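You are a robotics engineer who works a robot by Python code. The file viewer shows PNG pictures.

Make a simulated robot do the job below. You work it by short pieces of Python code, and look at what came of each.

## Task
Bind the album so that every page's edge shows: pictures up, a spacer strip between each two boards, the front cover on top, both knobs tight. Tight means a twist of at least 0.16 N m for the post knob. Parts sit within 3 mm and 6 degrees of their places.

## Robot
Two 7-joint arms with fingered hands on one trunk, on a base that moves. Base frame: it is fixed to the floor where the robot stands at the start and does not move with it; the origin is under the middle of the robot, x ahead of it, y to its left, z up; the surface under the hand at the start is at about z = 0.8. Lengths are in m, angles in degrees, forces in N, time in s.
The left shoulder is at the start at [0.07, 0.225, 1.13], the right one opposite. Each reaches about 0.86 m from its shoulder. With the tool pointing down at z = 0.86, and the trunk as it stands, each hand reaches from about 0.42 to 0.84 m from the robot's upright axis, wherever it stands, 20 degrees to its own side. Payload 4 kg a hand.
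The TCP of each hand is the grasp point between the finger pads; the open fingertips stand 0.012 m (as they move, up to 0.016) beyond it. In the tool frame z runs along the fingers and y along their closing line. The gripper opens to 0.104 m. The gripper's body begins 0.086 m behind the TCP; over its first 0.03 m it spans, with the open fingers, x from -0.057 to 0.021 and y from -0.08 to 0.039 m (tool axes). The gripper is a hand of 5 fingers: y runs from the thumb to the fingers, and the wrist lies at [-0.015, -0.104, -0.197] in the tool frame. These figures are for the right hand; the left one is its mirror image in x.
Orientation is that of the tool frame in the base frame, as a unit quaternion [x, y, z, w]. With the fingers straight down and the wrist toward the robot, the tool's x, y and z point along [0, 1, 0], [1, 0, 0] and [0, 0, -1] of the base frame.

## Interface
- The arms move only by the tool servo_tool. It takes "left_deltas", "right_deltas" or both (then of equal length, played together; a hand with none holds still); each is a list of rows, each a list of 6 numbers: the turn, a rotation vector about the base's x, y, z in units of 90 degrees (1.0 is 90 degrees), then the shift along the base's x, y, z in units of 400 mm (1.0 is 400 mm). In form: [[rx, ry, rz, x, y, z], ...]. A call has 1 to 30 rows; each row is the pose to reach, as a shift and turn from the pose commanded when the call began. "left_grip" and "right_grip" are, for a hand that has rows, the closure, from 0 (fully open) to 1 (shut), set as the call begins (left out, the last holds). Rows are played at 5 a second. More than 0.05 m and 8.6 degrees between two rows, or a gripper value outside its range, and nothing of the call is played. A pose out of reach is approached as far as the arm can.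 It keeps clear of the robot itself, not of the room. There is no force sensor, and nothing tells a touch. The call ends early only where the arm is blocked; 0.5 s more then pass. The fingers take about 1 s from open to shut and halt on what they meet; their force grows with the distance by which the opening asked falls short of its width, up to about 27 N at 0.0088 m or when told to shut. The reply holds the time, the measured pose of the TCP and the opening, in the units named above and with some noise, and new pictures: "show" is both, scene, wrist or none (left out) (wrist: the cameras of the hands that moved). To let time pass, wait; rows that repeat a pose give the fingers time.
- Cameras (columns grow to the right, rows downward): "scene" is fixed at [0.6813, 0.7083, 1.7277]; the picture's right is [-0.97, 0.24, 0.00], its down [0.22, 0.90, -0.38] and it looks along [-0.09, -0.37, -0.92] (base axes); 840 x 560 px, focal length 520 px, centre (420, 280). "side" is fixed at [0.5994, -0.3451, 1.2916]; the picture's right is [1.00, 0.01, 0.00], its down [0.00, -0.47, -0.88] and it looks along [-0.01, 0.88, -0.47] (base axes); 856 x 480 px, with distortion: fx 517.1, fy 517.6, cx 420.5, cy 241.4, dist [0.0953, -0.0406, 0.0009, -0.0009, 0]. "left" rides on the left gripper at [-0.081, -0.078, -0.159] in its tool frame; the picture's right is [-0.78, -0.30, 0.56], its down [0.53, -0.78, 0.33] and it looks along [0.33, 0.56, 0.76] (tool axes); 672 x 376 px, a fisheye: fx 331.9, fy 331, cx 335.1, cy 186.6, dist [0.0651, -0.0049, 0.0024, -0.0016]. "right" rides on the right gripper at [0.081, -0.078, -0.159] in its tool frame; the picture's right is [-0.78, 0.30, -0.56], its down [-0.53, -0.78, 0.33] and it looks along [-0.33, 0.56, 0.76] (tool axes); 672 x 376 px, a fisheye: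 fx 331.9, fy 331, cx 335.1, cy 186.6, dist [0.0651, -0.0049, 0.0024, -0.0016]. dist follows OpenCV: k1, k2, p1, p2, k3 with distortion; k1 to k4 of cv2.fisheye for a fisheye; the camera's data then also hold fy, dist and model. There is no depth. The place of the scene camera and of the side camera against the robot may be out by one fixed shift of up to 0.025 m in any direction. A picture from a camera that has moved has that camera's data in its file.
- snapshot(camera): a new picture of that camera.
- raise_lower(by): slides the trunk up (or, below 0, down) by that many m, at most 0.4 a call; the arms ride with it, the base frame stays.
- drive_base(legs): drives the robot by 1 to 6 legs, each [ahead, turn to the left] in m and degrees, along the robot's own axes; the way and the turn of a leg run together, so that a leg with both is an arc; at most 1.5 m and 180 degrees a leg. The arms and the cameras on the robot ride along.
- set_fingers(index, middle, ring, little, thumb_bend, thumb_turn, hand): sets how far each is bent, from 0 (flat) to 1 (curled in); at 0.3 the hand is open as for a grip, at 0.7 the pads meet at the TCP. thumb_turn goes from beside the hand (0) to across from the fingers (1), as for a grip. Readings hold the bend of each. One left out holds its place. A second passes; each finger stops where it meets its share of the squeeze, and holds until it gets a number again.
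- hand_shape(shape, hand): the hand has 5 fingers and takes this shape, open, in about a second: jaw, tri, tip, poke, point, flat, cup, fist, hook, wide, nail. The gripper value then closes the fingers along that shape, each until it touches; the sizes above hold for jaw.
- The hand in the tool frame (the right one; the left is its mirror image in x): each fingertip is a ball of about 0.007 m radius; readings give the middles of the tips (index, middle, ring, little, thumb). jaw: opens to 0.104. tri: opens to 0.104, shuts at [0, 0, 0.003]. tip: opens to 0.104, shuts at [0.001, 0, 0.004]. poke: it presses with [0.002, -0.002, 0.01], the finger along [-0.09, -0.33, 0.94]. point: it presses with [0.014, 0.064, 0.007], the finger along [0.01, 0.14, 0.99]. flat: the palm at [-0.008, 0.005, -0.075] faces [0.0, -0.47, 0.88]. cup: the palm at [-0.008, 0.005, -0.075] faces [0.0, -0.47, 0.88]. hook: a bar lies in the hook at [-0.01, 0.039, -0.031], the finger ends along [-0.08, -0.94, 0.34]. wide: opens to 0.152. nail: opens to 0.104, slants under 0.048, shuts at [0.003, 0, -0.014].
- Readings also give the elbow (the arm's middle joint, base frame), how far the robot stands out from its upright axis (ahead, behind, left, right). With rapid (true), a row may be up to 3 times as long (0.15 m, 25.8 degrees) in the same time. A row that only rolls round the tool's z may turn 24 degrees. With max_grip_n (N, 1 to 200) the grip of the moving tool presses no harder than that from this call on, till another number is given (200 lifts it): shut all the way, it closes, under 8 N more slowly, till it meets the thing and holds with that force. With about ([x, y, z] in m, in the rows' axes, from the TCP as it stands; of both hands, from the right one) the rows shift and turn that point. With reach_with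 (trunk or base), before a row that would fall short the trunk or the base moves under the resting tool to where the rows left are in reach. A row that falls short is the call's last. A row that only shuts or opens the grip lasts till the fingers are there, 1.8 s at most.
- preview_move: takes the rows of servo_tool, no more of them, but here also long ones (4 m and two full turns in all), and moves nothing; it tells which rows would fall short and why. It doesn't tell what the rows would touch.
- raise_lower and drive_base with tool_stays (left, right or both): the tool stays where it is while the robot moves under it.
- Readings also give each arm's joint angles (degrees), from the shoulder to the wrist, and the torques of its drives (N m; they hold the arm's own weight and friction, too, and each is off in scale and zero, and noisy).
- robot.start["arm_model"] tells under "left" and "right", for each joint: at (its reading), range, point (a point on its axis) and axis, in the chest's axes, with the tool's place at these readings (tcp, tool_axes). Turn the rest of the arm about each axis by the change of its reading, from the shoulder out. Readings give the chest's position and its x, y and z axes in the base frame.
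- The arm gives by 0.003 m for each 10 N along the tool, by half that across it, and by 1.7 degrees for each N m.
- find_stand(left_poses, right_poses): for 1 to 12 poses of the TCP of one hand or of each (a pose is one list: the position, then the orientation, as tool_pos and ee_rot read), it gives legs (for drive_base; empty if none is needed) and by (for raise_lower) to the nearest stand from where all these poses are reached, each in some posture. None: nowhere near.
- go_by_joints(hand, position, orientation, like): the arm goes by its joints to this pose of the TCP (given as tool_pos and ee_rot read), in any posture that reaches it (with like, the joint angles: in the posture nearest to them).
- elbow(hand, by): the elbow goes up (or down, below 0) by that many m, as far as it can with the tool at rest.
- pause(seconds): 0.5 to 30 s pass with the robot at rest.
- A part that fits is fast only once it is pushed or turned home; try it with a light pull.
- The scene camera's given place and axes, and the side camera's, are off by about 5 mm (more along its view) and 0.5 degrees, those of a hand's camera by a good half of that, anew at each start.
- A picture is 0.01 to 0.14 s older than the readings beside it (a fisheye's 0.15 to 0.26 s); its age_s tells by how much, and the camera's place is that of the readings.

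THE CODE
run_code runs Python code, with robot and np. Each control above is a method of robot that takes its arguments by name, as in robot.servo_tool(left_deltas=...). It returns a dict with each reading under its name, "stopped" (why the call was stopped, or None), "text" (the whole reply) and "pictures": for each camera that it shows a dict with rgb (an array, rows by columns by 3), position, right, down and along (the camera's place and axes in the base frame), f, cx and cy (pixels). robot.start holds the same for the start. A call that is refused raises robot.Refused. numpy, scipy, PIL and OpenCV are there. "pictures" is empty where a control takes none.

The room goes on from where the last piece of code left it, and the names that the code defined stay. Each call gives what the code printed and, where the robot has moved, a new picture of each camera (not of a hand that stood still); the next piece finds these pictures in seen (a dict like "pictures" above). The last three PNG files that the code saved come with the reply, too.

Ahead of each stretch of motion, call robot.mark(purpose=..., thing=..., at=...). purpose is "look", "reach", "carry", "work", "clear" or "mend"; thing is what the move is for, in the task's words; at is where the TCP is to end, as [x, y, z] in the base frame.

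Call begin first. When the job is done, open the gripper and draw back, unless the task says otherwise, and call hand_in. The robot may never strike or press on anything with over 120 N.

Request:
begin()

```text
The code runs in /workdir/runs/start0.
t: 0.0
left_tool_pos: [0.3176, 0.373, 1.0483]
left_ee_rot: [0.707, 0.707, 0.0, 0.0]
left_grip_width: 0.1042
left_shape: jaw
left_bend: [0.3, 0.3, 0.3, 0.3, 0.3, 0.97]
left_fingertips: [[-0.0059, 0.0584, 0.003], [0.0121, 0.0588, 0.0047], [0.0273, 0.0605, 0.0], [0.0425, 0.0575, -0.0189], [0.0008, -0.0593, 0.0015]]
left_joint angles: [60.4, 124.2, -40.4, 142.0, 101.3, -58.5, 30.1]
left_joint torques: [0.04, 4.22, 5.06, -4.16, -0.23, 0.64, -0.01]
left_elbow: [-0.0751, 0.5058, 1.2277]
right_tool_pos: [0.4381, 0.0598, 1.0549]
right_ee_rot: [0.707, 0.707, 0.0, 0.0]
right_grip_width: 0.1034
right_shape: jaw
right_bend: [0.3, 0.3, 0.3, 0.3, 0.3, 0.97]
right_fingertips: [[0.0059, 0.0575, 0.003], [-0.0107, 0.059, 0.0037], [-0.0282, 0.0593, 0.0005], [-0.0423, 0.0563, -0.0191], [-0.0006, -0.0592, 0.0021]]
right_joint angles: [110.6, 10.1, -86.0, 111.1, -104.8, 96.7, -80.4]
right_joint torques: [11.34, 1.37, 7.74, -2.85, -0.67, 0.14, -0.03]
right_elbow: [0.3777, -0.2601, 1.2454]
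trunk travel left (down, up): [-0.625, 0.315]
robot x, y, heading: [0.0013, -0.0004, -0.0]
stands out: [0.513, 0.27, 0.583, 0.322]
chest position: [0.0001, -0.0001, 1.1302]
chest axes: [[1.0, 0.0, -0.0001], [0.0, 1.0, -0.0002], [0.0001, 0.0002, 1.0]]
at 0 s; pictures: scene, right, left, side
```

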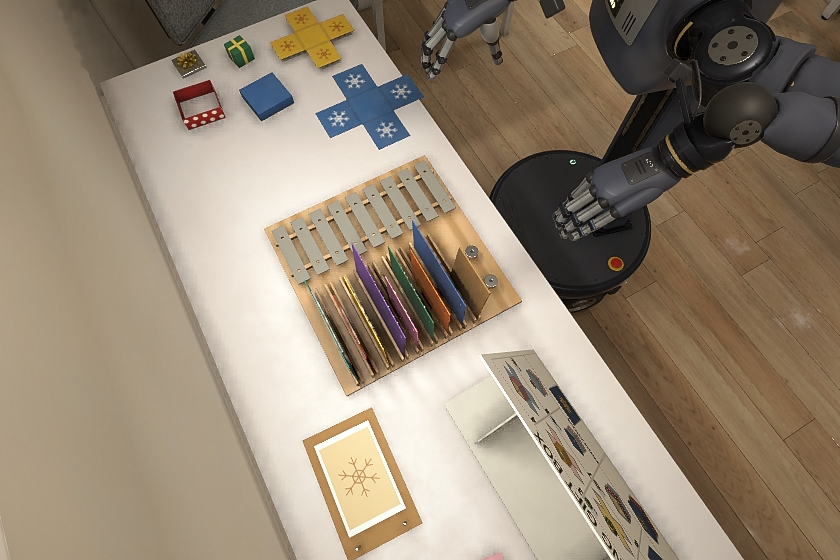

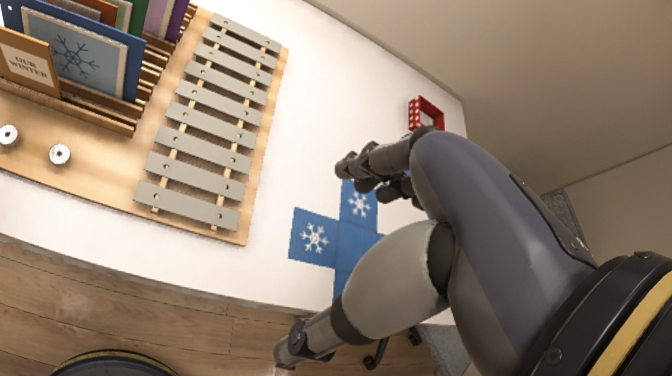

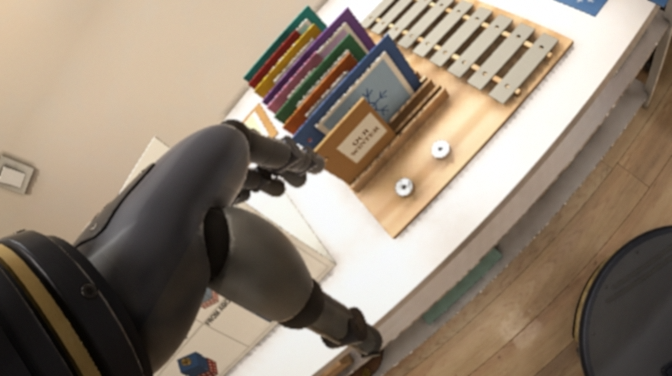

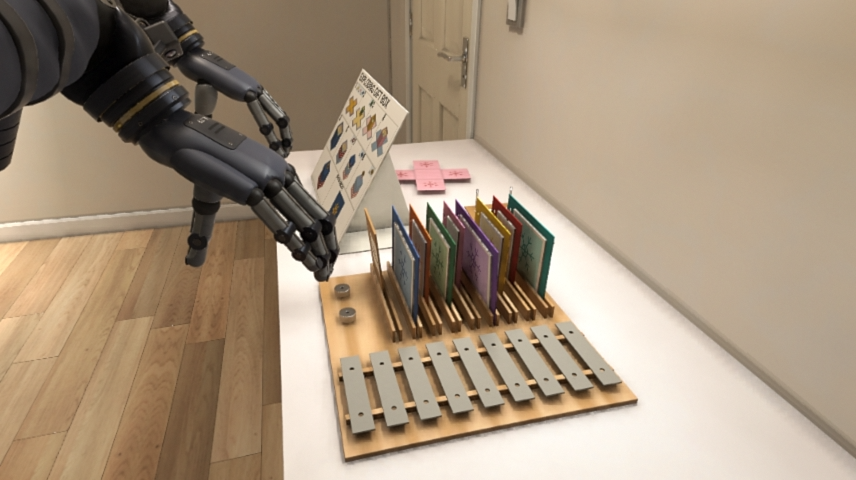

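```python
import numpy as np, cv2, os, json
from PIL import Image
print(os.getcwd())
S=robot.start
print(S.keys())
for k,v in S['pictures'].items():
    print(k,{a:(b if a!='rgb' else b.shape) for a,b in v.items()})
print(S['arm_model'])
def crop(pic,x0,y0,x1,y1,s,name):
    im=pic['rgb'] if isinstance(pic,dict) else pic
    c=cv2.resize(im[y0:y1,x0:x1],None,fx=s,fy=s,interpolation=cv2.INTER_CUBIC)
    Image.fromarray(c).save(name)
P=S['pictures']
crop(P['scene'],250,140,540,410,4,'a.png')
crop(P['scene'],280,390,450,560,6,'b.png')
crop(P['side'],300,170,660,470,3.5,'c.png')
```

```text
/workdir/runs/start0
dict_keys(['stopped', 'text', 't', 'left_tool_pos', 'left_ee_rot', 'left_grip_width', 'left_shape', 'left_bend', 'left_fingertips', 'left_joint angles', 'left_joint torques', 'left_elbow', 'right_tool_pos', 'right_ee_rot', 'right_grip_width', 'right_shape', 'right_bend', 'right_fingertips', 'right_joint angles', 'right_joint torques', 'right_elbow', 'trunk travel left (down, up)', 'robot x, y, heading', 'stands out', 'chest position', 'chest axes', 'pictures', 'arm_model'])
scene {'position': array([0.6813, 0.7083, 1.7277]), 'right': array([-0.9713,  0.2378,  0.    ]), 'down': array([ 0.2195,  0.8965, -0.3847]), 'along': array([-0.0915, -0.3737, -0.923 ]), 'f': 519.7, 'cx': 420.0, 'cy': 280.0, 'age_s': 0.043, 'rgb': (560, 840, 3)}
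right {'position': array([0.3582, 0.1403, 1.2117]), 'right': array([ 0.2974, -0.7756,  0.5568]), 'down': array([-0.7769, -0.5356, -0.3311]), 'along': array([ 0.5551, -0.3341, -0.7618]), 'f': 331.9, 'cx': 335.1, 'cy': 186.6, 'fy': 331.0, 'dist': array([ 0.0651, -0.0049,  0.0024, -0.0016]), 'model': 'fisheye', 'age_s': 0.249, 'rgb': (376, 672, 3)}
left {'position': array([0.2387, 0.2928, 1.2091]), 'right': array([-0.2956, -0.7758, -0.5574]), 'down': array([-0.7772,  0.5346, -0.3319]), 'along': array([ 0.5555,  0.3351, -0.761 ]), 'f': 331.9, 'cx': 335.1, 'cy': 186.6, 'fy': 331.0, 'dist': array([ 0.0651, -0.0049,  0.0024, -0.0016]), 'model': 'fisheye', 'age_s': 0.225, 'rgb': (376, 672, 3)}
side {'position': array([ 0.5994, -0.3451,  1.2916]), 'right': array([0.9999, 0.0103, 0.    ]), 'down': array([ 0.0048, -0.4678, -0.8838]), 'along': array([-0.0091,  0.8838, -0.4678]), 'f': 517.1, 'cx': 420.5, 'cy': 241.4, 'fy': 517.6, 'dist': array([ 0.0953, -0.0406,  0.0009, -0.0009,  0.    ]), 'model': 'radial', 'age_s': 0.03, 'rgb': (480, 856, 3)}
{'left': {'at': [60.43, 124.19, -40.41, 142.02, 101.35, -58.48, 30.12], 'range': [[-66.0, 170.0], [-23.0, 147.0], [-147.0, 147.0], [2.0, 144.0], [-164.0, 164.0], [-115.0, 115.0], [-172.0, 172.0]], 'point': [[0.0699, 0.1548, 0.0001], [0.0699, 0.2248, 0.0001], [0.0215, 0.3067, 0.0276], [-0.0746, 0.505, 0.0996], [0.0223, 0.4785, 0.1119], [0.2127, 0.3883, 0.1174], [0.2459, 0.3884, 0.0735]], 'axis': [[0.0, -1.0, -0.0002], [0.4933, -0.0002, 0.8698], [0.4888, -0.8271, -0.2774], [0.228, 0.428, -0.8745], [-0.9035, 0.4278, -0.0262], [-0.4007, -0.8648, -0.3027], [-0.6021, -0.0006, 0.7984]], 'slides': [False, False, False, False, False, False, False], 'tcp': [0.3173, 0.3735, -0.0798], 'tool_axes': [[0.0, 1.0, 0.0007], [1.0, 0.0, 0.0003], [0.0003, 0.0007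, -1.0]]}, 'right': {'at': [110.59, 10.14, -86.03, 111.15, -104.77, 96.65, -80.42], 'range': [[-66.0, 170.0], [-23.0, 147.0], [-147.0, 147.0], [2.0, 144.0], [-164.0, 164.0], [-115.0, 115.0], [-172.0, 172.0]], 'point': [[0.0699, -0.1552, 0.0], [0.0699, -0.2252, 0.0], [0.1611, -0.2426, 0.0343], [0.3767, -0.2637, 0.1168], [0.3749, -0.1627, 0.1236], [0.3324, 0.0437, 0.1221], [0.3655, 0.0437, 0.0782]], 'axis': [[0.0, -1.0, -0.0002], [0.3518, 0.0002, -0.9361], [0.9214, -0.1761, 0.3463], [-0.3624, -0.0683, 0.9295], [-0.2018, 0.9794, -0.0067], [-0.7875, -0.1663, -0.5935], [0.6019, 0.0002, -0.7986]], 'slides': [False, False, False, False, False, False, False], 'tcp': [0.4369, 0.0588, -0.0751], 'tool_axes': [[0.0, 1.0, 0.0002], [1.0, 0.0, 0.0001], [0.0001, 0.0002, -1.0]]}}
at 0 s; pictures: a.png, b.png, c.png
```

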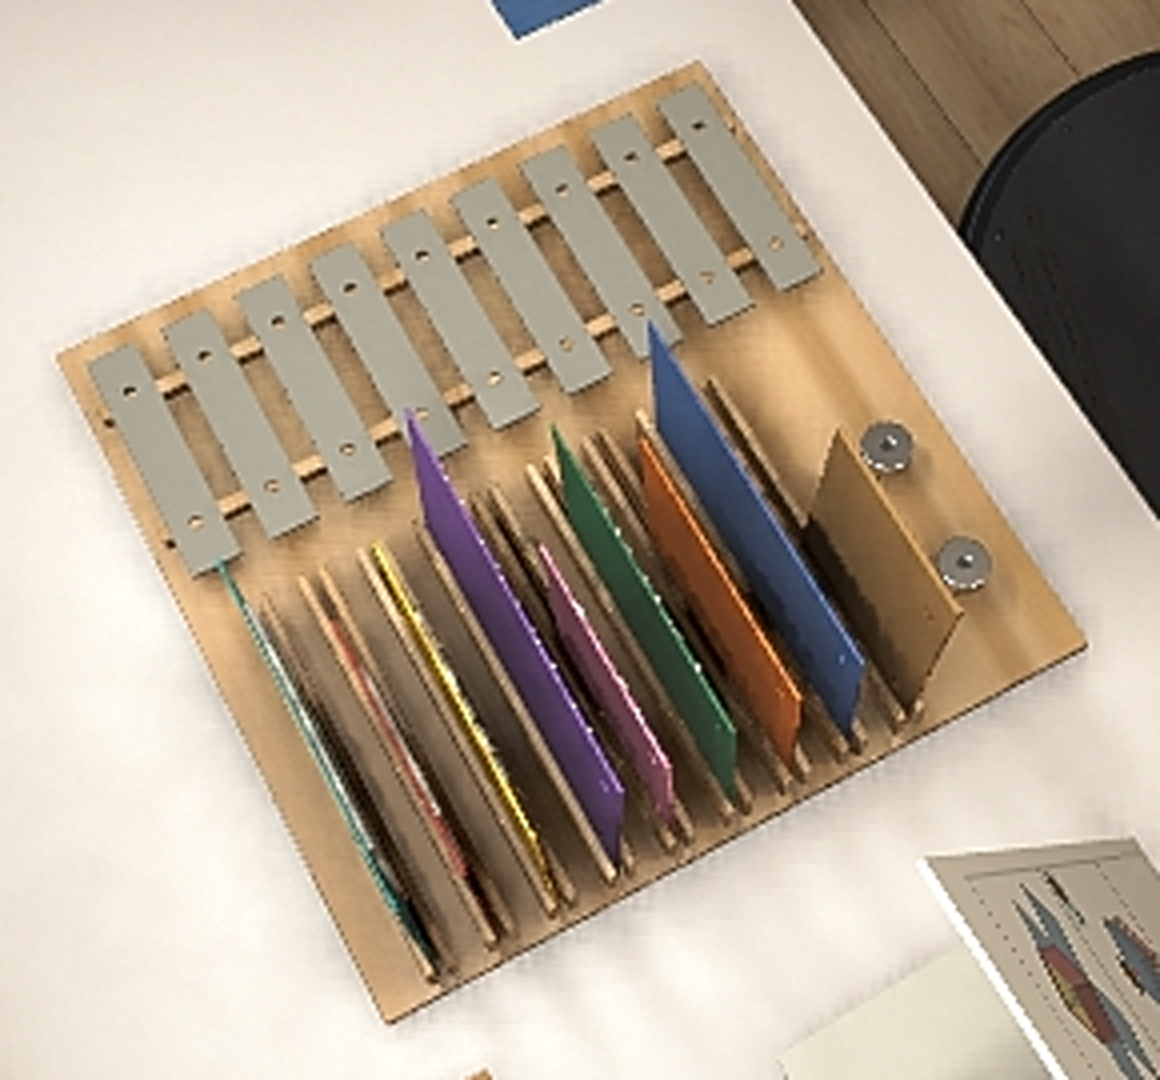

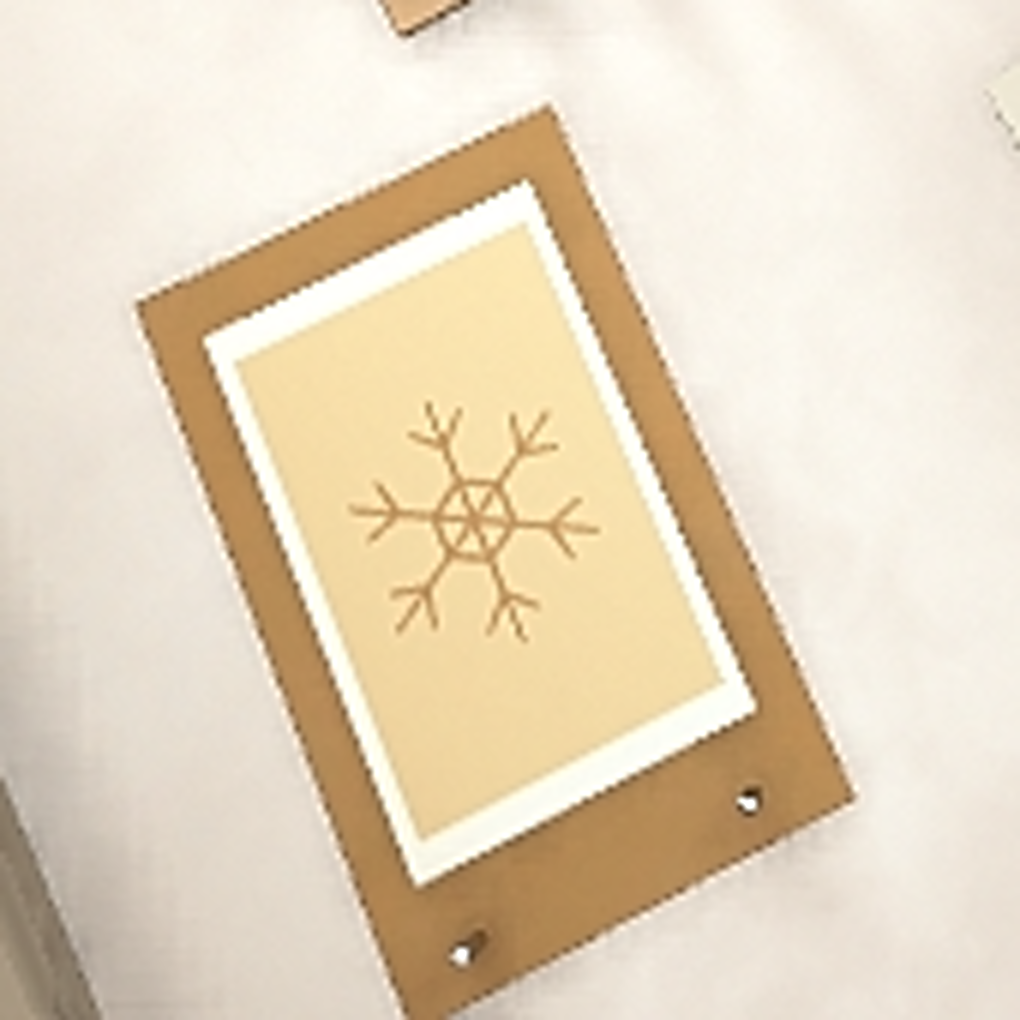

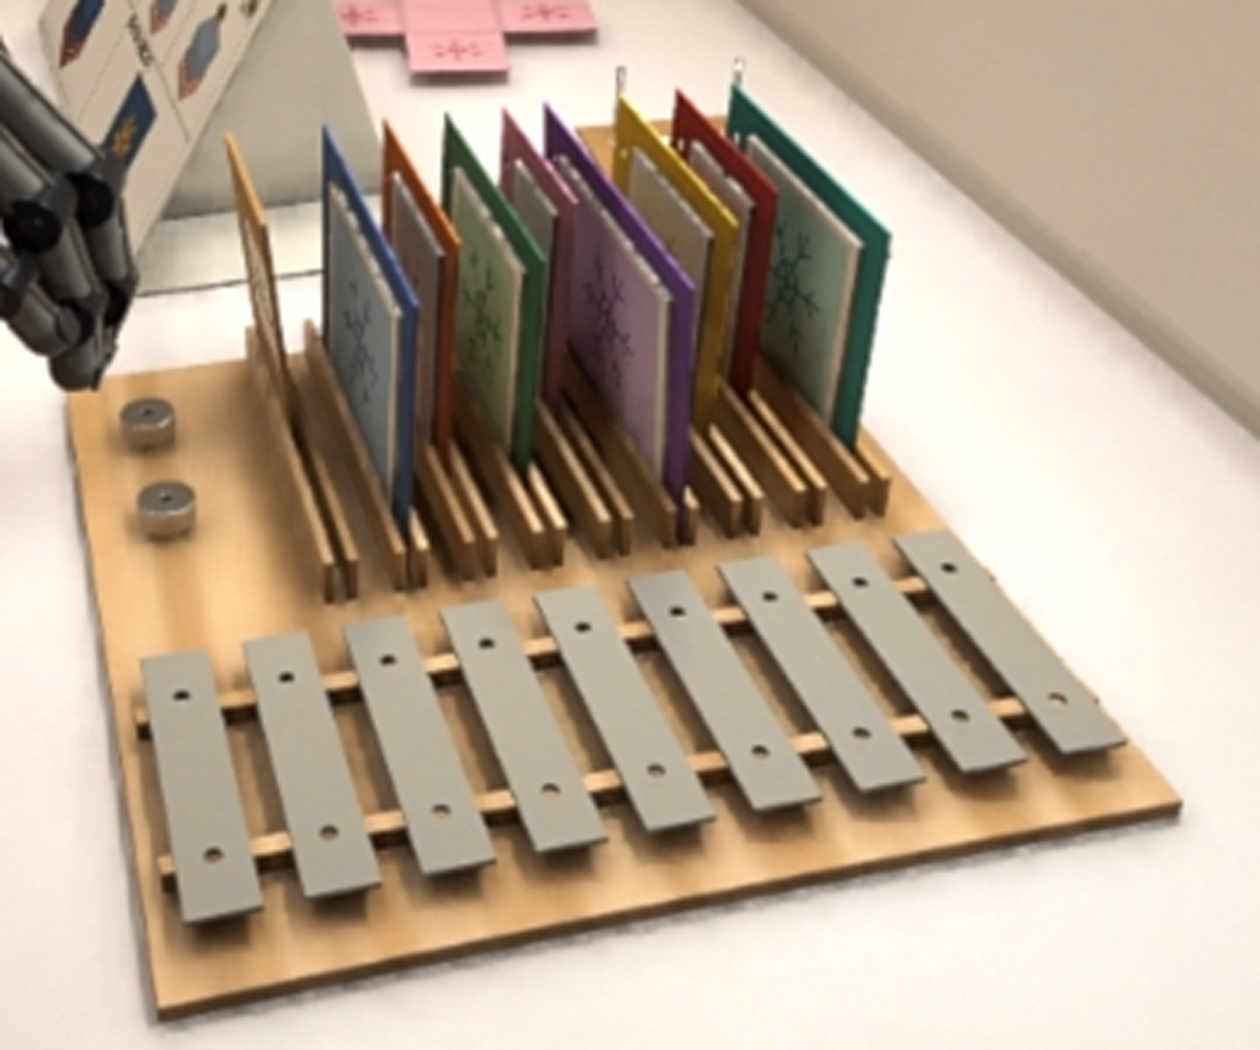

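```python
def avg(cam,n=6):
    ims=[];p=None
    for i in range(n):
        r=robot.snapshot(camera=cam)
        p=r['pictures'][cam]; ims.append(p['rgb'].astype(np.float32))
    q=dict(p); q['rgb']=np.clip(np.mean(ims,0),0,255).astype(np.uint8); q['rgbf']=np.mean(ims,0)
    return q
A0={c:avg(c) for c in ['scene','side','left','right']}
for c in A0: print(c,A0[c]['position'],A0[c]['along'])
crop(A0['left'],230,0,590,250,4,'a.png')
crop(A0['right'],0,0,300,260,4,'b.png')
crop(A0['scene'],430,330,720,560,4,'c.png')
print(robot.snapshot(camera='side')['text'])
```

```text
scene [0.6813 0.7083 1.7277] [-0.0915 -0.3737 -0.923 ]
side [ 0.5994 -0.3451  1.2916] [-0.0091  0.8838 -0.4678]
left [0.2387 0.2928 1.2091] [ 0.5555  0.3351 -0.761 ]
right [0.3582 0.1403 1.2117] [ 0.5551 -0.3341 -0.7618]
taken
at 0 s; pictures: a.png, b.png, c.png
```

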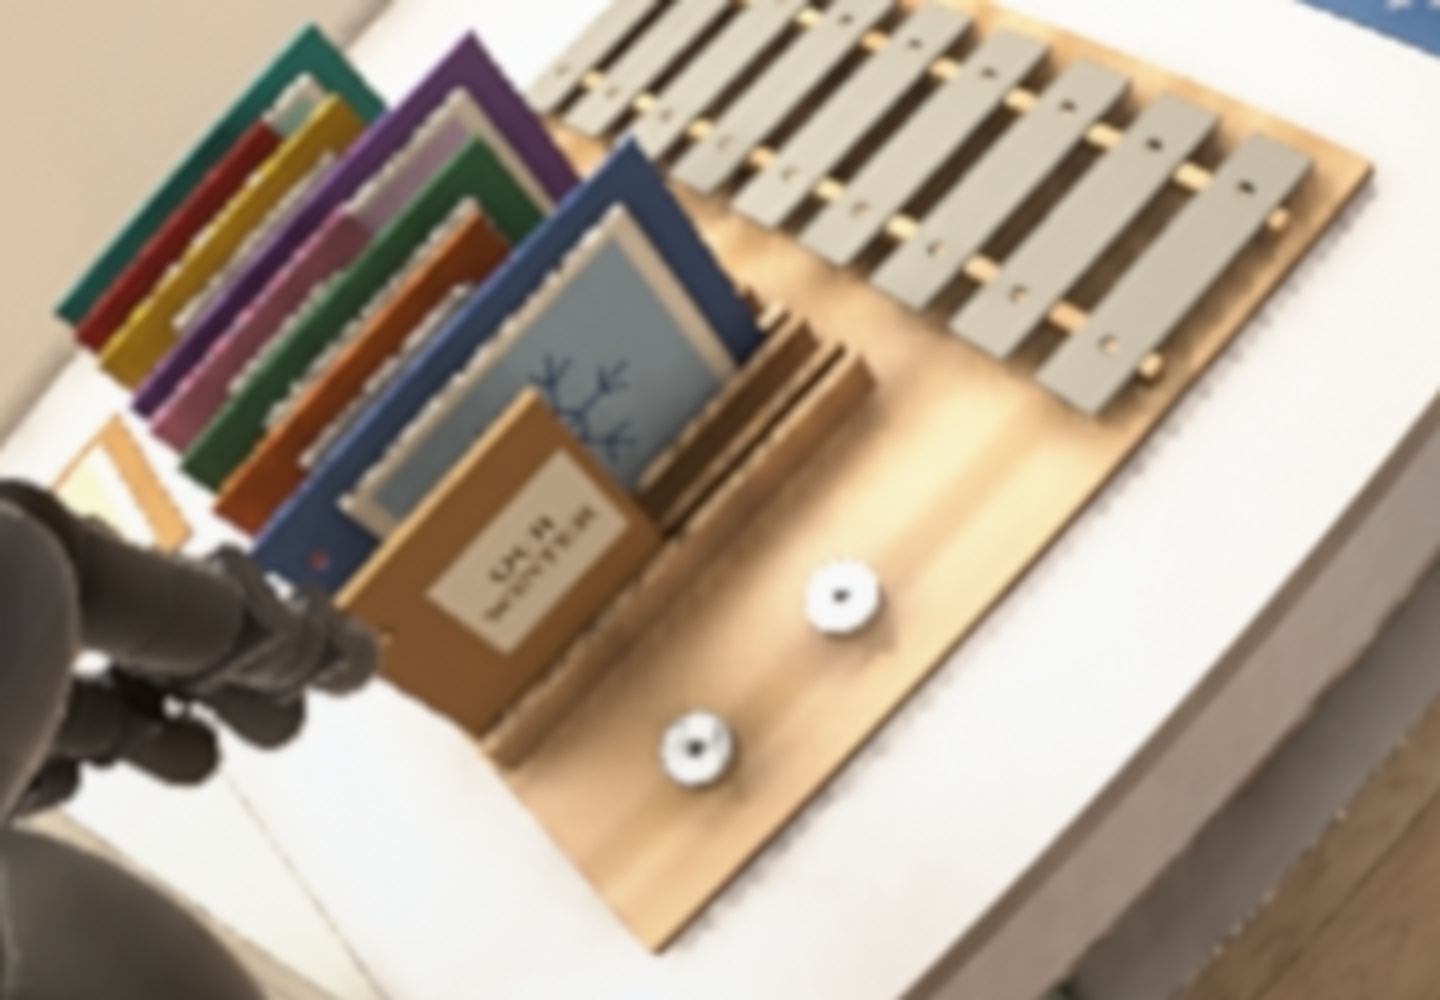

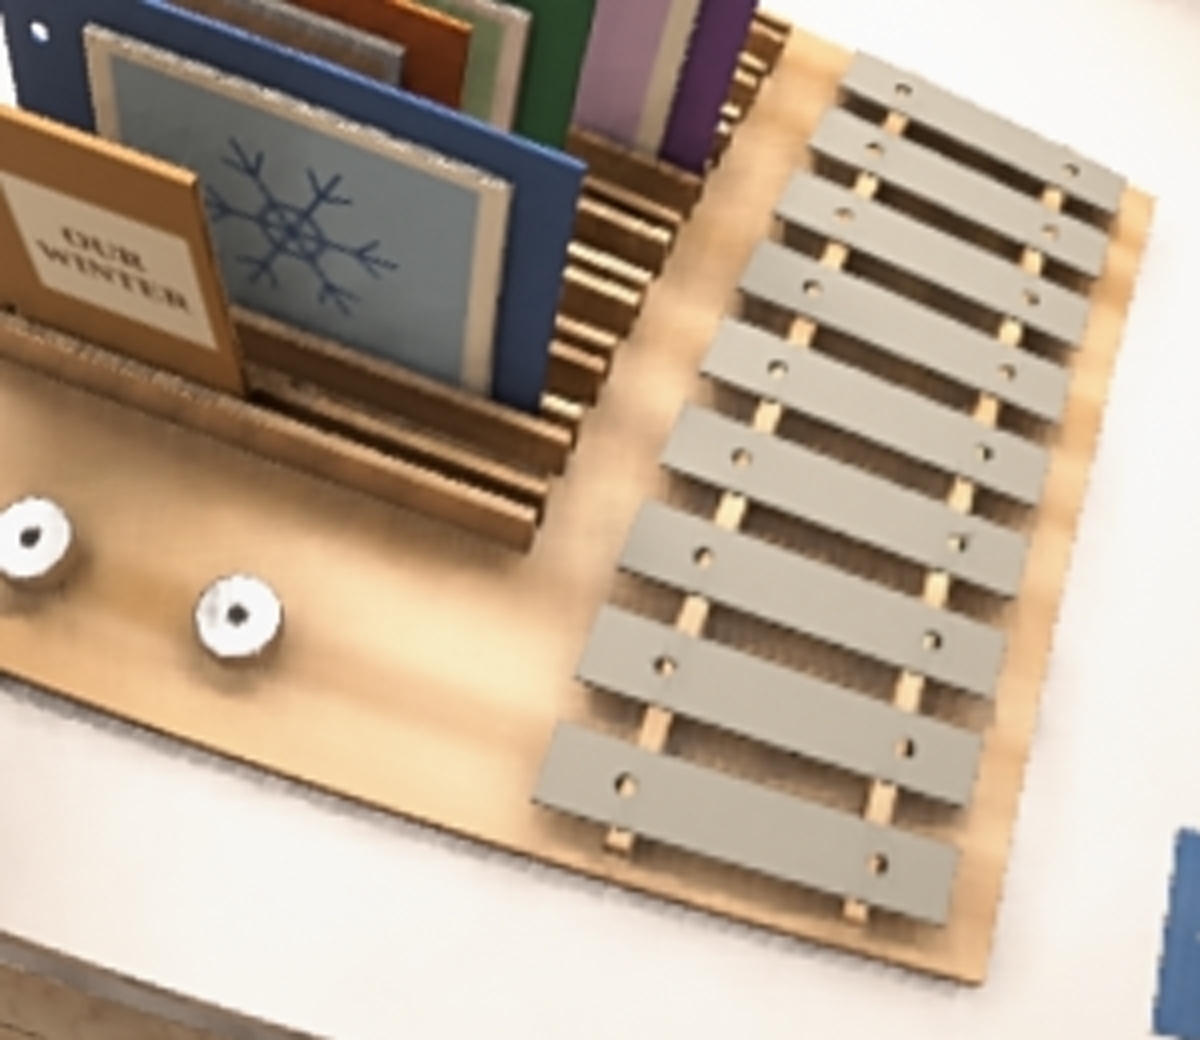

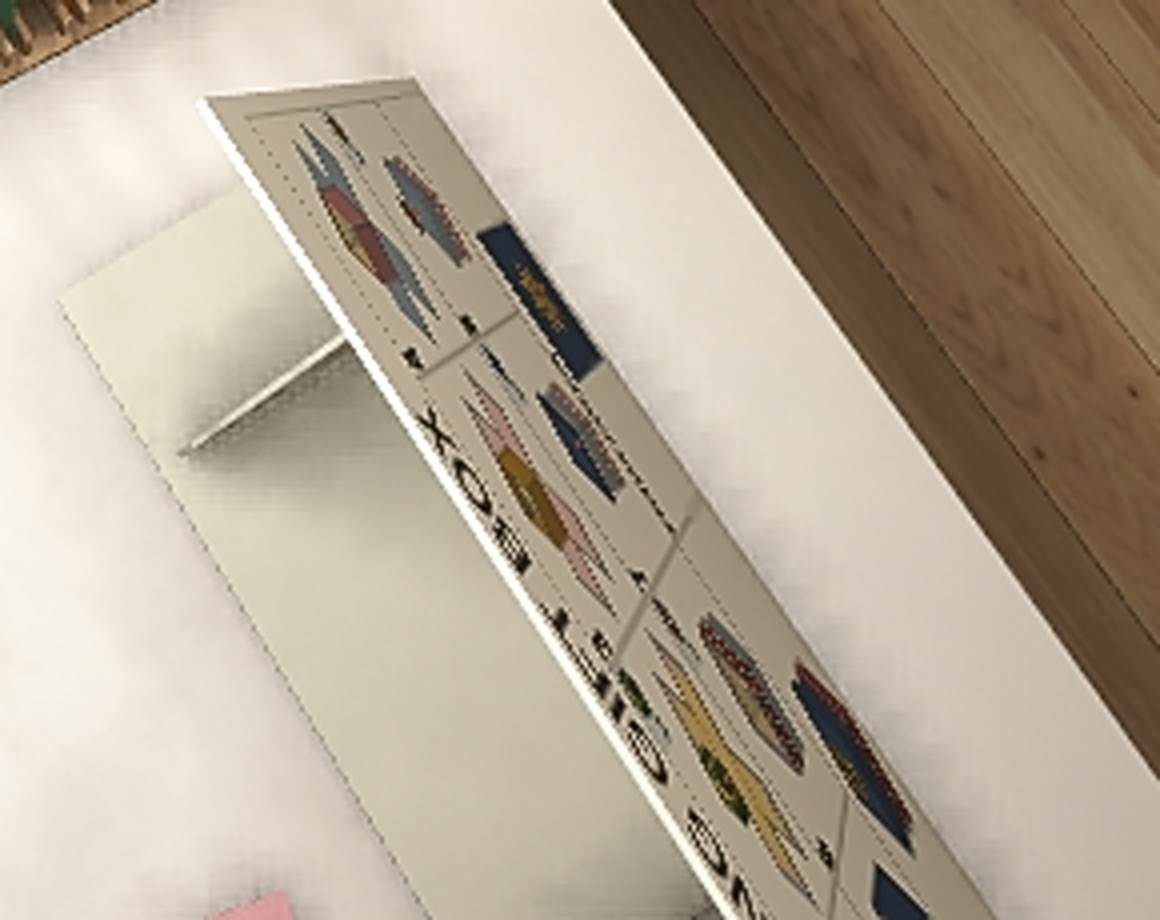

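```python
lib = r'''
import numpy as np, cv2
from PIL import Image
from scipy.spatial.transform import Rotation as Rot
from scipy.optimize import least_squares
def camR(c):
    R=np.array([c['right'],c['down'],c['along']],float)
    u,s,vt=np.linalg.svd(R); return u@vt
def proj(c,X):
    X=np.atleast_2d(np.asarray(X,float))
    p=(X-c['position'])@camR(c).T
    x=p[:,0]/p[:,2]; y=p[:,1]/p[:,2]
    m=c.get('model'); fy=c.get('fy',c['f'])
    if m=='fisheye':
        rr=np.hypot(p[:,0],p[:,1]); th=np.arctan2(rr,p[:,2]); k=c['dist']
        td=th*(1+k[0]*th**2+k[1]*th**4+k[2]*th**6+k[3]*th**8)
        x=td*p[:,0]/np.maximum(rr,1e-12); y=td*p[:,1]/np.maximum(rr,1e-12)
    elif m=='radial':
        k1,k2,p1,p2,k3=c['dist']; r2=x*x+y*y; g=1+k1*r2+k2*r2*r2+k3*r2**3
        x,y=x*g+2*p1*x*y+p2*(r2+2*x*x), y*g+p1*(r2+2*y*y)+2*p2*x*y
    return np.stack([c['f']*x+c['cx'],fy*y+c['cy']],1)
def ray(c,uv):
    uv=np.atleast_2d(np.asarray(uv,float)); fy=c.get('fy',c['f'])
    x=(uv[:,0]-c['cx'])/c['f']; y=(uv[:,1]-c['cy'])/fy; m=c.get('model')
    if m=='fisheye':
        td=np.hypot(x,y); th=td.copy(); k=c['dist']
        for i in range(20):
            th=td/(1+k[0]*th**2+k[1]*th**4+k[2]*th**6+k[3]*th**8)
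        s=np.sin(th)/np.maximum(td,1e-12)
        d=np.stack([x*s,y*s,np.cos(th)],1)
    else:
        if m=='radial':
            k1,k2,p1,p2,k3=c['dist']; x0,y0=x.copy(),y.copy()
            for i in range(20):
                r2=x*x+y*y; g=1+k1*r2+k2*r2*r2+k3*r2**3
                x,y=(x0-2*p1*x*y-p2*(r2+2*x*x))/g,(y0-p1*(r2+2*y*y)-2*p2*x*y)/g
        d=np.stack([x,y,np.ones_like(x)],1); d/=np.linalg.norm(d,axis=1)[:,None]
    return d@camR(c)
def onplane(c,uv,z=None,p0=None,n=None):
    d=ray(c,uv)
    if z is not None: p0=np.array([0,0,z]); n=np.array([0,0,1.])
    t=((p0-c['position'])@n)/(d@n)
    return c['position']+d*t[:,None]
def tri(obs):
    A=np.zeros((3,3)); b=np.zeros(3)
    for c,uv in obs:
        d=ray(c,uv)[0]; M=np.eye(3)-np.outer(d,d); A+=M; b+=M@c['position']
    X=np.linalg.solve(A,b)
    return X,[np.round(proj(c,X)[0]-uv,1) for c,uv in obs]
def crop(pic,x0,y0,x1,y1,s,name=None,pts=None,grid=0,lines=None,gain=1.0):
    im=pic['rgb'] if isinstance(pic,dict) else pic
    H,W=im.shape[:2]; x0=int(max(0,x0)); y0=int(max(0,y0)); x1=int(min(W,x1)); y1=int(min(H,y1))
    c=cv2.resize(im[y0:y1,x0:x1],None,fx=s,fy=s,interpolation=cv2.INTER_CUBIC)
    if gain!=1.0: c=np.clip(255*(c/255.)**(1/gain),0,255).astype(np.uint8)
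    c=np.ascontiguousarray(c)
    f=lambda u,v:(int(round((u-x0+.5)*s-.5)),int(round((v-y0+.5)*s-.5)))
    if grid:
        for u in range((x0//grid+1)*grid,x1,grid):
            a=f(u,y0); cv2.line(c,(a[0],0),(a[0],10),(255,0,0),1); cv2.putText(c,str(u),(a[0]-12,24),0,.4,(255,0,0),1)
        for v in range((y0//grid+1)*grid,y1,grid):
            a=f(x0,v); cv2.line(c,(0,a[1]),(10,a[1]),(255,0,0),1); cv2.putText(c,str(v),(12,a[1]+4),0,.4,(255,0,0),1)
    if lines is not None:
        for L in lines:
            for a,b in zip(L[:-1],L[1:]): cv2.line(c,f(*a),f(*b),(0,255,0),1,cv2.LINE_AA)
    if pts is not None:
        for u,v in pts: cv2.drawMarker(c,f(u,v),(255,0,255),cv2.MARKER_CROSS,9,1)
    if name: Image.fromarray(c).save(name)
    return c
def unc(x0,y0,s,*pts):
    return [np.array([x0+(u+.5)/s-.5,y0+(v+.5)/s-.5]) for u,v in pts]
'''
open('lib.py','w').write(lib); exec(lib)
np.set_printoptions(precision=4,suppress=True,linewidth=160)
# spacer holes: index 0 nearest the robot; A = toward +y (rack), B = toward -y
sc=lambda *p: unc(250,140,4,*p); sd=lambda *p: unc(300,170,3.5,*p); lf=lambda *p: unc(230,0,4,*p); rt=lambda *p: unc(0,0,4,*p)
O={}
def add(name,cam,uv): O.setdefault(name,{})[cam]=uv
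for i,p in enumerate(sc((775,244),(708,277),(638,311),(567,344),(494,379),(421,414),(348,449),(273,486),(196,522))): add(f'A{i}','scene',p)
for i,p in enumerate(sc((698,125),(630,156),(561,189),(492,221),(422,254),(350,288),(278,321),(204,355),(129,390))): add(f'B{i}','scene',p)
for i,p in enumerate(sd((181,695),(286,677),(388,660),(486,643),(583,627),(677,611),(769,596),(860,581),(948,567))): add(f'A{i}','side',p)
for i,p in enumerate(sd((213,854),(329,832),(441,810),(550,790),(656,770),(760,751),(861,733),(960,716),(1057,699))): add(f'B{i}','side',p)
for i,p in enumerate(rt((625,785),(665,664),(703,555),(741,457),(777,368),(812,287),(844,213),(875,149),(903,90))): add(f'A{i}','right',p)
for i,p in enumerate(rt((877,862),(905,747),(932,640),(958,543),(984,453),(1007,372),(1030,298),(1050,232),(1071,170))): add(f'B{i}','right',p)
for i,p in enumerate(lf((1110,344),(1019,293),(936,248),(860,208),(790,174))): add(f'A{i}','left',p)
for i,p in enumerate(lf((1245,187),(1153,144),(1068,105),(989,72),(914,43),(846,19))): add(f'B{i}','left',p)
add('K0','scene',sc((887,445))[0]); add('K1','scene',sc((965,562))[0])
add('K0','side',sd((166,497))[0]); add('K1','side',sd((148,412))[0])
add('K0','right',rt((238,614))[0]); add('K1','right',rt((30,537))[0])
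add('K0','left',lf((841,596))[0]); add('K1','left',lf((695,747))[0])
add('T0','scene',sc((698,61))[0]); add('T0','side',sd((159,1008))[0]); add('T0','right',rt((982,981))[0]); add('T0','left',lf((1372,165))[0])
add('T1','scene',sc((56,356))[0]); add('T1','side',sd((1181,803))[0]); add('T1','right',rt((1157,198))[0])
add('T2','scene',sc((1087,645))[0]); add('T2','left',lf((657,951))[0])
cols=['cover','blue','orange','green','pink','purple','yellow','red','teal']
for n,p in zip(cols,sc((838,428),(651,320),(643,436),(555,424),(542,542),(408,408),(377,545),(333,618),(219,560))): add(n+'_e','scene',p)
for n,p in zip(cols,sd((263,224),(417,305),(459,241),(546,262),(577,203),(694,287),(736,224),(776,190),(890,234))): add(n+'_e','side',p)
for n,p in zip(cols,sd((229,135),(324,124),(386,120),(447,113),(505,108),(547,102),(621,95),(679,89),(735,84))): add(n+'_h','side',p)
for n,p in zip(cols,lf((530,388),(631,134),(476,212),(478,133),(343,209),(470,30),(333,93),(265,122),(311,22))): add(n+'_e','left',p)
for n,p in zip(cols[2:],lf((215,513),(181,465),(150,431),(131,408),(100,367),(76,339),(55,314))): add(n+'_h','left',p)
for n,p in zip(cols[:6],sc((962,610),(864,660),(803,702),(736,731),(672,770),(624,794))): add(n+'_h','scene',p)
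add('cover_e','right',rt((196,175))[0]); add('blue_e','right',rt((586,163))[0]); add('orange_e','right',rt((471,27))[0])
add('P0','scene',unc(280,390,6,(749,802))[0]); add('P1','scene',unc(280,390,6,(462,953))[0])
add('P0','side',sd((621,69))[0]); add('P1','side',sd((739,61))[0])
for n,o in O.items():
    if len(o)>1:
        X,e=tri([(A0[c],uv) for c,uv in o.items()]); print(n,X,dict(zip(o,[tuple(x) for x in np.array(e).tolist()])))
```

```text
A0 [0.4981 0.1797 0.8182] {'scene': (2.4, -1.6), 'side': (-3.8, 4.4), 'right': (4.0, -8.8), 'left': (-1.8, 2.8)}
A1 [0.5372 0.1905 0.8182] {'scene': (1.7, -1.4), 'side': (-3.3, 3.9), 'right': (3.8, -7.7), 'left': (-1.2, 2.9)}
A2 [0.5763 0.2012 0.8178] {'scene': (1.6, -1.2), 'side': (-2.9, 3.7), 'right': (3.9, -7.0), 'left': (-0.9, 3.0)}
A3 [0.6151 0.2116 0.818 ] {'scene': (1.5, -1.0), 'side': (-2.4, 3.4), 'right': (3.9, -6.4), 'left': (-0.6, 3.0)}
A4 [0.6544 0.2223 0.8176] {'scene': (1.5, -0.8), 'side': (-2.0, 3.3), 'right': (3.8, -5.9), 'left': (-0.3, 2.8)}
A5 [0.6932 0.2345 0.8153] {'scene': (1.7, 0.6), 'side': (-2.0, 3.8), 'right': (2.2, -4.8)}
A6 [0.7319 0.2451 0.8157] {'scene': (1.5, 0.7), 'side': (-1.8, 3.3), 'right': (2.2, -4.0)}
A7 [0.7709 0.2557 0.8155] {'scene': (1.3, 0.6), 'side': (-1.8, 3.3), 'right': (1.9, -3.7)}
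A8 [0.8096 0.2661 0.8157] {'scene': (1.4, 0.8), 'side': (-1.4, 3.0), 'right': (2.0, -3.3)}
B0 [0.5193 0.102  0.8191] {'scene': (2.2, -1.3), 'side': (-4.1, 4.6), 'right': (3.4, -8.3), 'left': (-1.3, 2.6)}
B1 [0.5583 0.1122 0.8186] {'scene': (2.1, -1.1), 'side': (-3.6, 4.5), 'right': (3.5, -7.7), 'left': (-0.9, 2.6)}
B2 [0.5974 0.1228 0.8184] {'scene': (2.0, -1.2), 'side': (-2.8, 4.4), 'right': (3.5, -7.0), 'left': (-0.9, 2.9)}
B3 [0.6362 0.1332 0.8182] {'scene': (1.7, -1.1), 'side': (-2.5, 4.2), 'right': (3.6, -6.4), 'left': (-0.6, 2.9)}
B4 [0.6752 0.1439 0.8184] {'scene': (1.4, -1.0), 'side': (-2.0, 3.7), 'right': (3.2, -5.8), 'left': (-0.2, 2.9)}
B5 [0.7143 0.1548 0.818 ] {'scene': (1.4, -0.9), 'side': (-1.7, 3.6), 'right': (3.2, -5.3), 'left': (-0.1, 2.7)}
B6 [0.753  0.1665 0.8155] {'scene': (1.5, 0.5), 'side': (-1.8, 4.0), 'right': (1.8, -4.2)}
B7 [0.7919 0.1771 0.8153] {'scene': (1.5, 0.7), 'side': (-1.6, 3.8), 'right': (1.9, -3.7)}
B8 [0.8309 0.1876 0.8156] {'scene': (1.4, 0.7), 'side': (-1.2, 3.4), 'right': (1.7, -3.1)}
K0 [0.4749 0.3042 0.8196] {'scene': (2.5, -0.9), 'side': (-3.5, 3.5), 'right': (5.1, -8.7), 'left': (-1.4, 2.1)}
K1 [0.4564 0.3724 0.8197] {'scene': (2.3, -0.7), 'side': (-3.6, 3.0), 'right': (5.6, -9.0), 'left': (-1.1, 2.2)}
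T0 [0.5071 0.053  0.8049] {'scene': (2.1, -1.3), 'side': (-4.7, 5.0), 'right': (2.1, -7.9), 'left': (-1.2, 1.9)}
T1 [0.8663 0.1508 0.8016] {'scene': (1.2, 0.2), 'side': (-0.6, 3.4), 'right': (0.9, -2.8)}
T2 [0.4112 0.4191 0.7961] {'scene': (-0.0, -0.0), 'left': (-0.0, 0.1)}
cover_e [0.5201 0.3429 0.9356] {'scene': (1.9, -0.9), 'side': (-2.5, 2.7), 'left': (-1.1, 3.9), 'right': (7.5, -8.1)}
blue_e [0.5869 0.273  0.9359] {'scene': (0.8, -0.9), 'side': (-2.8, 2.9), 'left': (-1.2, 3.6), 'right': (5.7, -6.4)}
orange_e [0.6035 0.3279 0.9361] {'scene': (0.8, -0.3), 'side': (-2.8, 2.5), 'left': (-0.6, 3.3), 'right': (6.2, -6.2)}
green_e [0.6417 0.3116 0.938 ] {'scene': (-1.4, -1.3), 'side': (-1.1, 0.8), 'left': (-1.5, 1.4)}
pink_e [0.6582 0.3658 0.9387] {'scene': (-0.8, -0.3), 'side': (-0.9, 0.5), 'left': (-0.7, 0.2)}
purple_e [0.7002 0.2902 0.9386] {'scene': (-1.0, -1.1), 'side': (-0.8, 0.7), 'left': (-1.2, 1.0)}
yellow_e [0.7254 0.3483 0.9387] {'scene': (-1.6, -1.6), 'side': (-0.6, -0.2), 'left': (-0.5, 2.0)}
red_e [0.7474 0.3783 0.9393] {'scene': (-0.6, -0.6), 'side': (-0.4, 0.5), 'left': (-0.6, 0.5)}
teal_e [0.7892 0.3401 0.9385] {'scene': (-1.1, -1.3), 'side': (-0.3, -0.2), 'left': (-0.3, 1.4)}
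cover_h [0.4985 0.4372 0.9394] {'side': (-0.7, -0.1), 'scene': (-0.7, 0.2)}
blue_h [0.543  0.4487 0.9401] {'side': (-0.5, -0.1), 'scene': (-0.5, 0.1)}
orange_h [0.5715 0.4572 0.9361] {'side': (-1.0, 1.3), 'left': (-2.1, 0.4), 'scene': (-1.1, -0.7)}
green_h [0.6011 0.4632 0.9381] {'side': (-1.0, 0.8), 'left': (-1.5, 0.6), 'scene': (-1.3, -0.6)}
pink_h [0.6298 0.4724 0.9374] {'side': (-0.8, 0.5), 'left': (-1.1, 0.9), 'scene': (-1.5, -0.8)}
purple_h [0.6504 0.478  0.9379] {'side': (-1.0, 0.7), 'left': (-1.2, 0.5), 'scene': (-1.3, -0.6)}
yellow_h [0.6887 0.4864 0.9384] {'side': (-0.3, 0.6), 'left': (-0.6, -0.3)}
red_h [0.7185 0.4951 0.9385] {'side': (-0.2, 0.4), 'left': (-0.4, -0.2)}
teal_h [0.7477 0.5035 0.9382] {'side': (-0.0, 0.1), 'left': (-0.1, -0.1)}
P0 [0.7144 0.7391 0.8506] {'scene': (-0.6, 0.1), 'side': (-0.4, -0.0)}
P1 [0.7921 0.7554 0.8495] {'scene': (-0.6, 0.1), 'side': (-0.4, 0.0)}
at 0 s; pictures: none, as the robot has not moved
```

```python
def adj(c,dp,dr):
    q=dict(c); R=camR(c); R2=R@Rot.from_rotvec(dr).as_matrix().T
    q['position']=c['position']+dp; q['right'],q['down'],q['along']=R2; return q
names=[n for n,o in O.items() if len(o)>1]
X0=np.array([tri([(A0[c],uv) for c,uv in O[n].items()])[0] for n in names])
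cams=['scene','side','left','right']
def unpack(p):
    sh=p[:3]; C={}
    for i,c in enumerate(cams):
        d=p[3+6*i:9+6*i]; C[c]=adj(A0[c],d[:3]+(sh if i<2 else 0),d[3:])
    return C,p[27:].reshape(-1,3)
hi=[i for i,n in enumerate(names) if n[0] in 'AB']
def res(p):
    C,X=unpack(p); r=[p[:3]/0.015]
    for i,c in enumerate(cams):
        d=p[3+6*i:9+6*i]; r+= [d[:3]/(0.005 if i<2 else 0.003), d[3:]/np.radians(.5 if i<2 else .4)]
    for c in cams:
        idx=[i for i,n in enumerate(names) if c in O[n]]
        w=np.array([0.3 if names[i][0] in 'AB' else 0.6 for i in idx])[:,None]
        r.append(((proj(C[c],X[idx])-np.array([O[names[i]][c] for i in idx]))/w).ravel())
    r.append((X[hi,2]-X[hi,2].mean())/0.0002)
    return np.concatenate(r)
sol=least_squares(res,np.r_[np.zeros(27),X0.ravel()],loss='soft_l1',f_scale=2,x_scale=0.001)
C0,X=unpack(sol.x); print(sol.cost, sol.x[:3]); 
for i,c in enumerate(cams): print(c,sol.x[3+6*i:6+6*i],np.degrees(sol.x[6+6*i:9+6*i]))
W=dict(zip(names,X))
for n in names: print(n,W[n],{c:np.round(proj(C0[c],W[n])[0]-uv,1).tolist() for c,uv in O[n].items()})
for n in cols: print(n,np.linalg.norm(W[n+'_e']-W[n+'_h']))
print([round(np.linalg.norm(W[f'A{i}']-W[f'B{i}']),4) for i in range(9)], np.linalg.norm(W['P0']-W['P1']))
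```

```text
33.00905807047927 [-0.0075 -0.0065  0.0033]
scene [ 0.0037 -0.002   0.001 ] [0.2649 0.5823 0.0567]
side [-0.0047  0.0013 -0.0007] [-0.2302 -0.3574  0.3372]
left [-0.0038 -0.0001 -0.001 ] [-0.0961  0.4399  0.0552]
right [0.0043 0.0003 0.0009] [-0.2081 -0.0309  0.039 ]
A0 [0.4901 0.1766 0.8211] {'scene': [0.4, -0.4], 'side': [-0.1, 0.2], 'right': [0.1, -0.2], 'left': [-0.3, 0.0]}
A1 [0.529  0.1875 0.8211] {'scene': [-0.2, -0.2], 'side': [0.1, -0.0], 'right': [-0.2, 0.1], 'left': [-0.1, -0.0]}
A2 [0.5676 0.1983 0.8211] {'scene': [-0.2, -0.2], 'side': [0.0, -0.2], 'right': [-0.0, 0.1], 'left': [-0.1, 0.1]}
A3 [0.606  0.2088 0.8212] {'scene': [-0.1, -0.1], 'side': [0.1, -0.1], 'right': [-0.1, 0.0], 'left': [0.1, 0.1]}
A4 [0.6447 0.2195 0.8211] {'scene': [0.1, -0.1], 'side': [0.0, -0.1], 'right': [-0.0, -0.1], 'left': [0.1, -0.1]}
A5 [0.6833 0.23   0.8212] {'scene': [0.1, -0.1], 'side': [0.1, 0.1], 'right': [-0.1, -0.0]}
A6 [0.7217 0.2408 0.8212] {'scene': [-0.1, 0.1], 'side': [0.1, -0.0], 'right': [-0.1, 0.3]}
A7 [0.7603 0.2513 0.8212] {'scene': [-0.2, -0.1], 'side': [-0.1, 0.2], 'right': [-0.2, -0.1]}
A8 [0.7987 0.2619 0.8212] {'scene': [-0.0, 0.0], 'side': [0.0, 0.2], 'right': [-0.1, -0.0]}
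B0 [0.5117 0.0996 0.8212] {'scene': [0.2, 0.2], 'side': [-0.0, 0.1], 'right': [0.1, 0.0], 'left': [-0.1, -0.0]}
B1 [0.5503 0.1101 0.8211] {'scene': [0.2, 0.3], 'side': [-0.0, 0.0], 'right': [0.1, -0.1], 'left': [0.1, -0.1]}
B2 [0.5889 0.1207 0.8212] {'scene': [0.3, 0.0], 'side': [0.1, 0.1], 'right': [0.1, -0.0], 'left': [-0.1, 0.1]}
B3 [0.6273 0.1312 0.8211] {'scene': [0.2, 0.0], 'side': [-0.0, 0.0], 'right': [0.2, -0.1], 'left': [-0.1, 0.1]}
B4 [0.666  0.142  0.8212] {'scene': [-0.0, 0.1], 'side': [0.1, -0.0], 'right': [-0.0, -0.0], 'left': [0.2, 0.1]}
B5 [0.7046 0.1529 0.8211] {'scene': [0.1, 0.0], 'side': [-0.1, -0.1], 'right': [0.1, -0.2], 'left': [0.1, -0.1]}
B6 [0.743  0.1633 0.8212] {'scene': [-0.1, 0.1], 'side': [-0.1, -0.0], 'right': [0.1, 0.0]}
B7 [0.7814 0.1738 0.8211] {'scene': [-0.0, 0.1], 'side': [-0.2, -0.1], 'right': [0.4, -0.1]}
B8 [0.8202 0.1845 0.8212] {'scene': [-0.1, 0.1], 'side': [-0.1, -0.1], 'right': [0.1, 0.2]}
K0 [0.4666 0.3002 0.8223] {'scene': [0.2, 0.2], 'side': [-0.1, 0.2], 'right': [-0.1, -0.1], 'left': [0.1, -0.3]}
K1 [0.4481 0.3677 0.8224] {'scene': [-0.1, 0.2], 'side': [-0.3, 0.0], 'right': [-0.0, -0.4], 'left': [0.4, 0.0]}
T0 [0.4999 0.0505 0.8067] {'scene': [-0.1, 0.2], 'side': [-0.1, 0.1], 'right': [-0.5, 0.2], 'left': [0.0, -0.7]}
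T1 [0.8554 0.1481 0.8071] {'scene': [-0.3, -0.3], 'side': [0.1, -0.2], 'right': [-0.5, 0.4]}
T2 [0.3994 0.4152 0.8049] {'scene': [-0.2, -0.2], 'left': [-0.1, 0.2]}
cover_e [0.511  0.3381 0.9389] {'scene': [0.5, -0.3], 'side': [0.9, -0.3], 'left': [0.2, 0.3], 'right': [0.1, 0.1]}
blue_e [0.5773 0.2693 0.9392] {'scene': [-0.0, -0.1], 'side': [0.2, -0.2], 'left': [-0.3, -0.2], 'right': [-0.1, 0.5]}
orange_e [0.5934 0.3235 0.9391] {'scene': [0.1, 0.3], 'side': [-0.1, -0.0], 'left': [0.1, -0.2], 'right': [-0.0, -0.0]}
green_e [0.6292 0.3082 0.9382] {'scene': [-0.5, 0.0], 'side': [-0.2, -0.2], 'left': [0.2, 0.2]}
pink_e [0.6453 0.3623 0.9387] {'scene': [0.2, 0.9], 'side': [-0.1, -0.3], 'left': [0.5, -0.6]}
purple_e [0.6877 0.2874 0.9385] {'scene': [0.0, 0.4], 'side': [-0.2, 0.0], 'left': [0.1, -0.4]}
yellow_e [0.7126 0.3451 0.9385] {'scene': [-0.5, -0.3], 'side': [0.0, -0.5], 'left': [0.4, 0.7]}
red_e [0.7344 0.3749 0.9392] {'scene': [0.6, 0.5], 'side': [0.1, 0.2], 'left': [-0.1, -0.8]}
teal_e [0.7765 0.3373 0.9381] {'scene': [0.0, 0.0], 'side': [0.0, -0.1], 'left': [0.2, 0.0]}
cover_h [0.4846 0.4299 0.9381] {'side': [-0.2, -0.0], 'scene': [-0.2, 0.1]}
blue_h [0.5293 0.4418 0.939 ] {'side': [0.1, 0.0], 'scene': [0.1, -0.0]}
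orange_h [0.5582 0.4518 0.9365] {'side': [-0.2, 0.3], 'left': [-0.4, 0.3], 'scene': [-0.4, -0.4]}
green_h [0.5878 0.4581 0.9384] {'side': [-0.1, -0.0], 'left': [-0.1, 0.3], 'scene': [-0.4, -0.3]}
pink_h [0.6164 0.4675 0.9375] {'side': [0.0, -0.1], 'left': [-0.0, 0.5], 'scene': [-0.4, -0.4]}
purple_h [0.6369 0.4731 0.9378] {'side': [-0.2, 0.2], 'left': [-0.3, 0.1], 'scene': [-0.2, -0.1]}
yellow_h [0.6742 0.4826 0.938 ] {'side': [-0.1, 0.2], 'left': [-0.2, -0.1]}
red_h [0.7039 0.4914 0.9379] {'side': [-0.1, 0.2], 'left': [-0.1, -0.1]}
teal_h [0.733  0.4999 0.9375] {'side': [-0.0, 0.1], 'left': [-0.1, -0.0]}
P0 [0.7004 0.735  0.8486] {'scene': [0.2, -0.0], 'side': [0.3, 0.0]}
P1 [0.7785 0.7516 0.8482] {'scene': [0.3, -0.0], 'side': [0.5, -0.0]}
cover 0.09551618997198692
blue 0.17898723177544099
orange 0.13309342287596834
green 0.15548674199560275
pink 0.10910980315512127
purple 0.1925378504898555
yellow 0.14270062872045394
red 0.12040245810106759
teal 0.16827464807969814
[np.float64(0.08), np.float64(0.0803), np.float64(0.0804), np.float64(0.0804), np.float64(0.0804), np.float64(0.08), np.float64(0.0804), np.float64(0.0804), np.float64(0.0803)] 0.07978862934782419
at 0 s; pictures: none, as the robot has not moved
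```

```python
crop(A0['left'],0,0,672,376,2.3,'a.png',grid=50,gain=1.4)
crop(A0['scene'],0,0,840,560,1.9,'b.png',grid=50,gain=1.2)
crop(A0['side'],0,0,856,480,1.9,'c.png',grid=50)
cs=C0['scene']
bc=onplane(cs,unc(280,390,6,(550,102),(134,303),(857,797)),z=0.803); print('back',bc,np.linalg.norm(bc[0]-bc[1]),np.linalg.norm(bc[0]-bc[2]))
print('edge',onplane(cs,[(350,0),(448,140),(540,273),(582,330),(720,525)],z=0.8))
print('far edge',onplane(cs,[(101,84),(200,335),(296,559)],z=0.8))
print('side edge',onplane(C0['side'],[(283,470),(277,250),(474,139),(856,440)],z=0.8))
print('stand base',onplane(cs,unc(430,330,4,(56,302),(413,78),(990,915),(430,915)),z=0.803))
print(tri([(cs,unc(430,330,4,(200,101))[0]),(C0['side'],(409,111))]))
```

```text
back [[0.7166 0.542  0.803 ]
 [0.8433 0.5694 0.803 ]
 [0.6733 0.7425 0.803 ]] 0.12956994637323066 0.2051141773646919
edge [[ 0.5668 -0.4481  0.8   ]
 [ 0.438   0.0192  0.8   ]
 [ 0.344   0.3672  0.8   ]
 [ 0.3048  0.496   0.8   ]
 [ 0.202   0.8618  0.8   ]]
far edge [[ 1.1692 -0.3124  0.8   ]
 [ 0.9982  0.3394  0.8   ]
 [ 0.8805  0.7462  0.8   ]]
side edge [[0.4335 0.0401 0.8   ]
 [0.2968 0.5311 0.8   ]
 [0.7354 1.2745 0.8   ]
 [1.0866 0.1027 0.8   ]]
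stand base [[0.5924 0.5695 0.803 ]
 [0.4071 0.5101 0.803 ]
 [0.292  0.8891 0.803 ]
 [0.5088 0.836  0.803 ]]
(array([0.5541, 0.555 , 1.0673]), [array([ 0.2, -0. ]), array([0.1, 0. ])])
at 0 s; pictures: a.png, b.png, c.png
```

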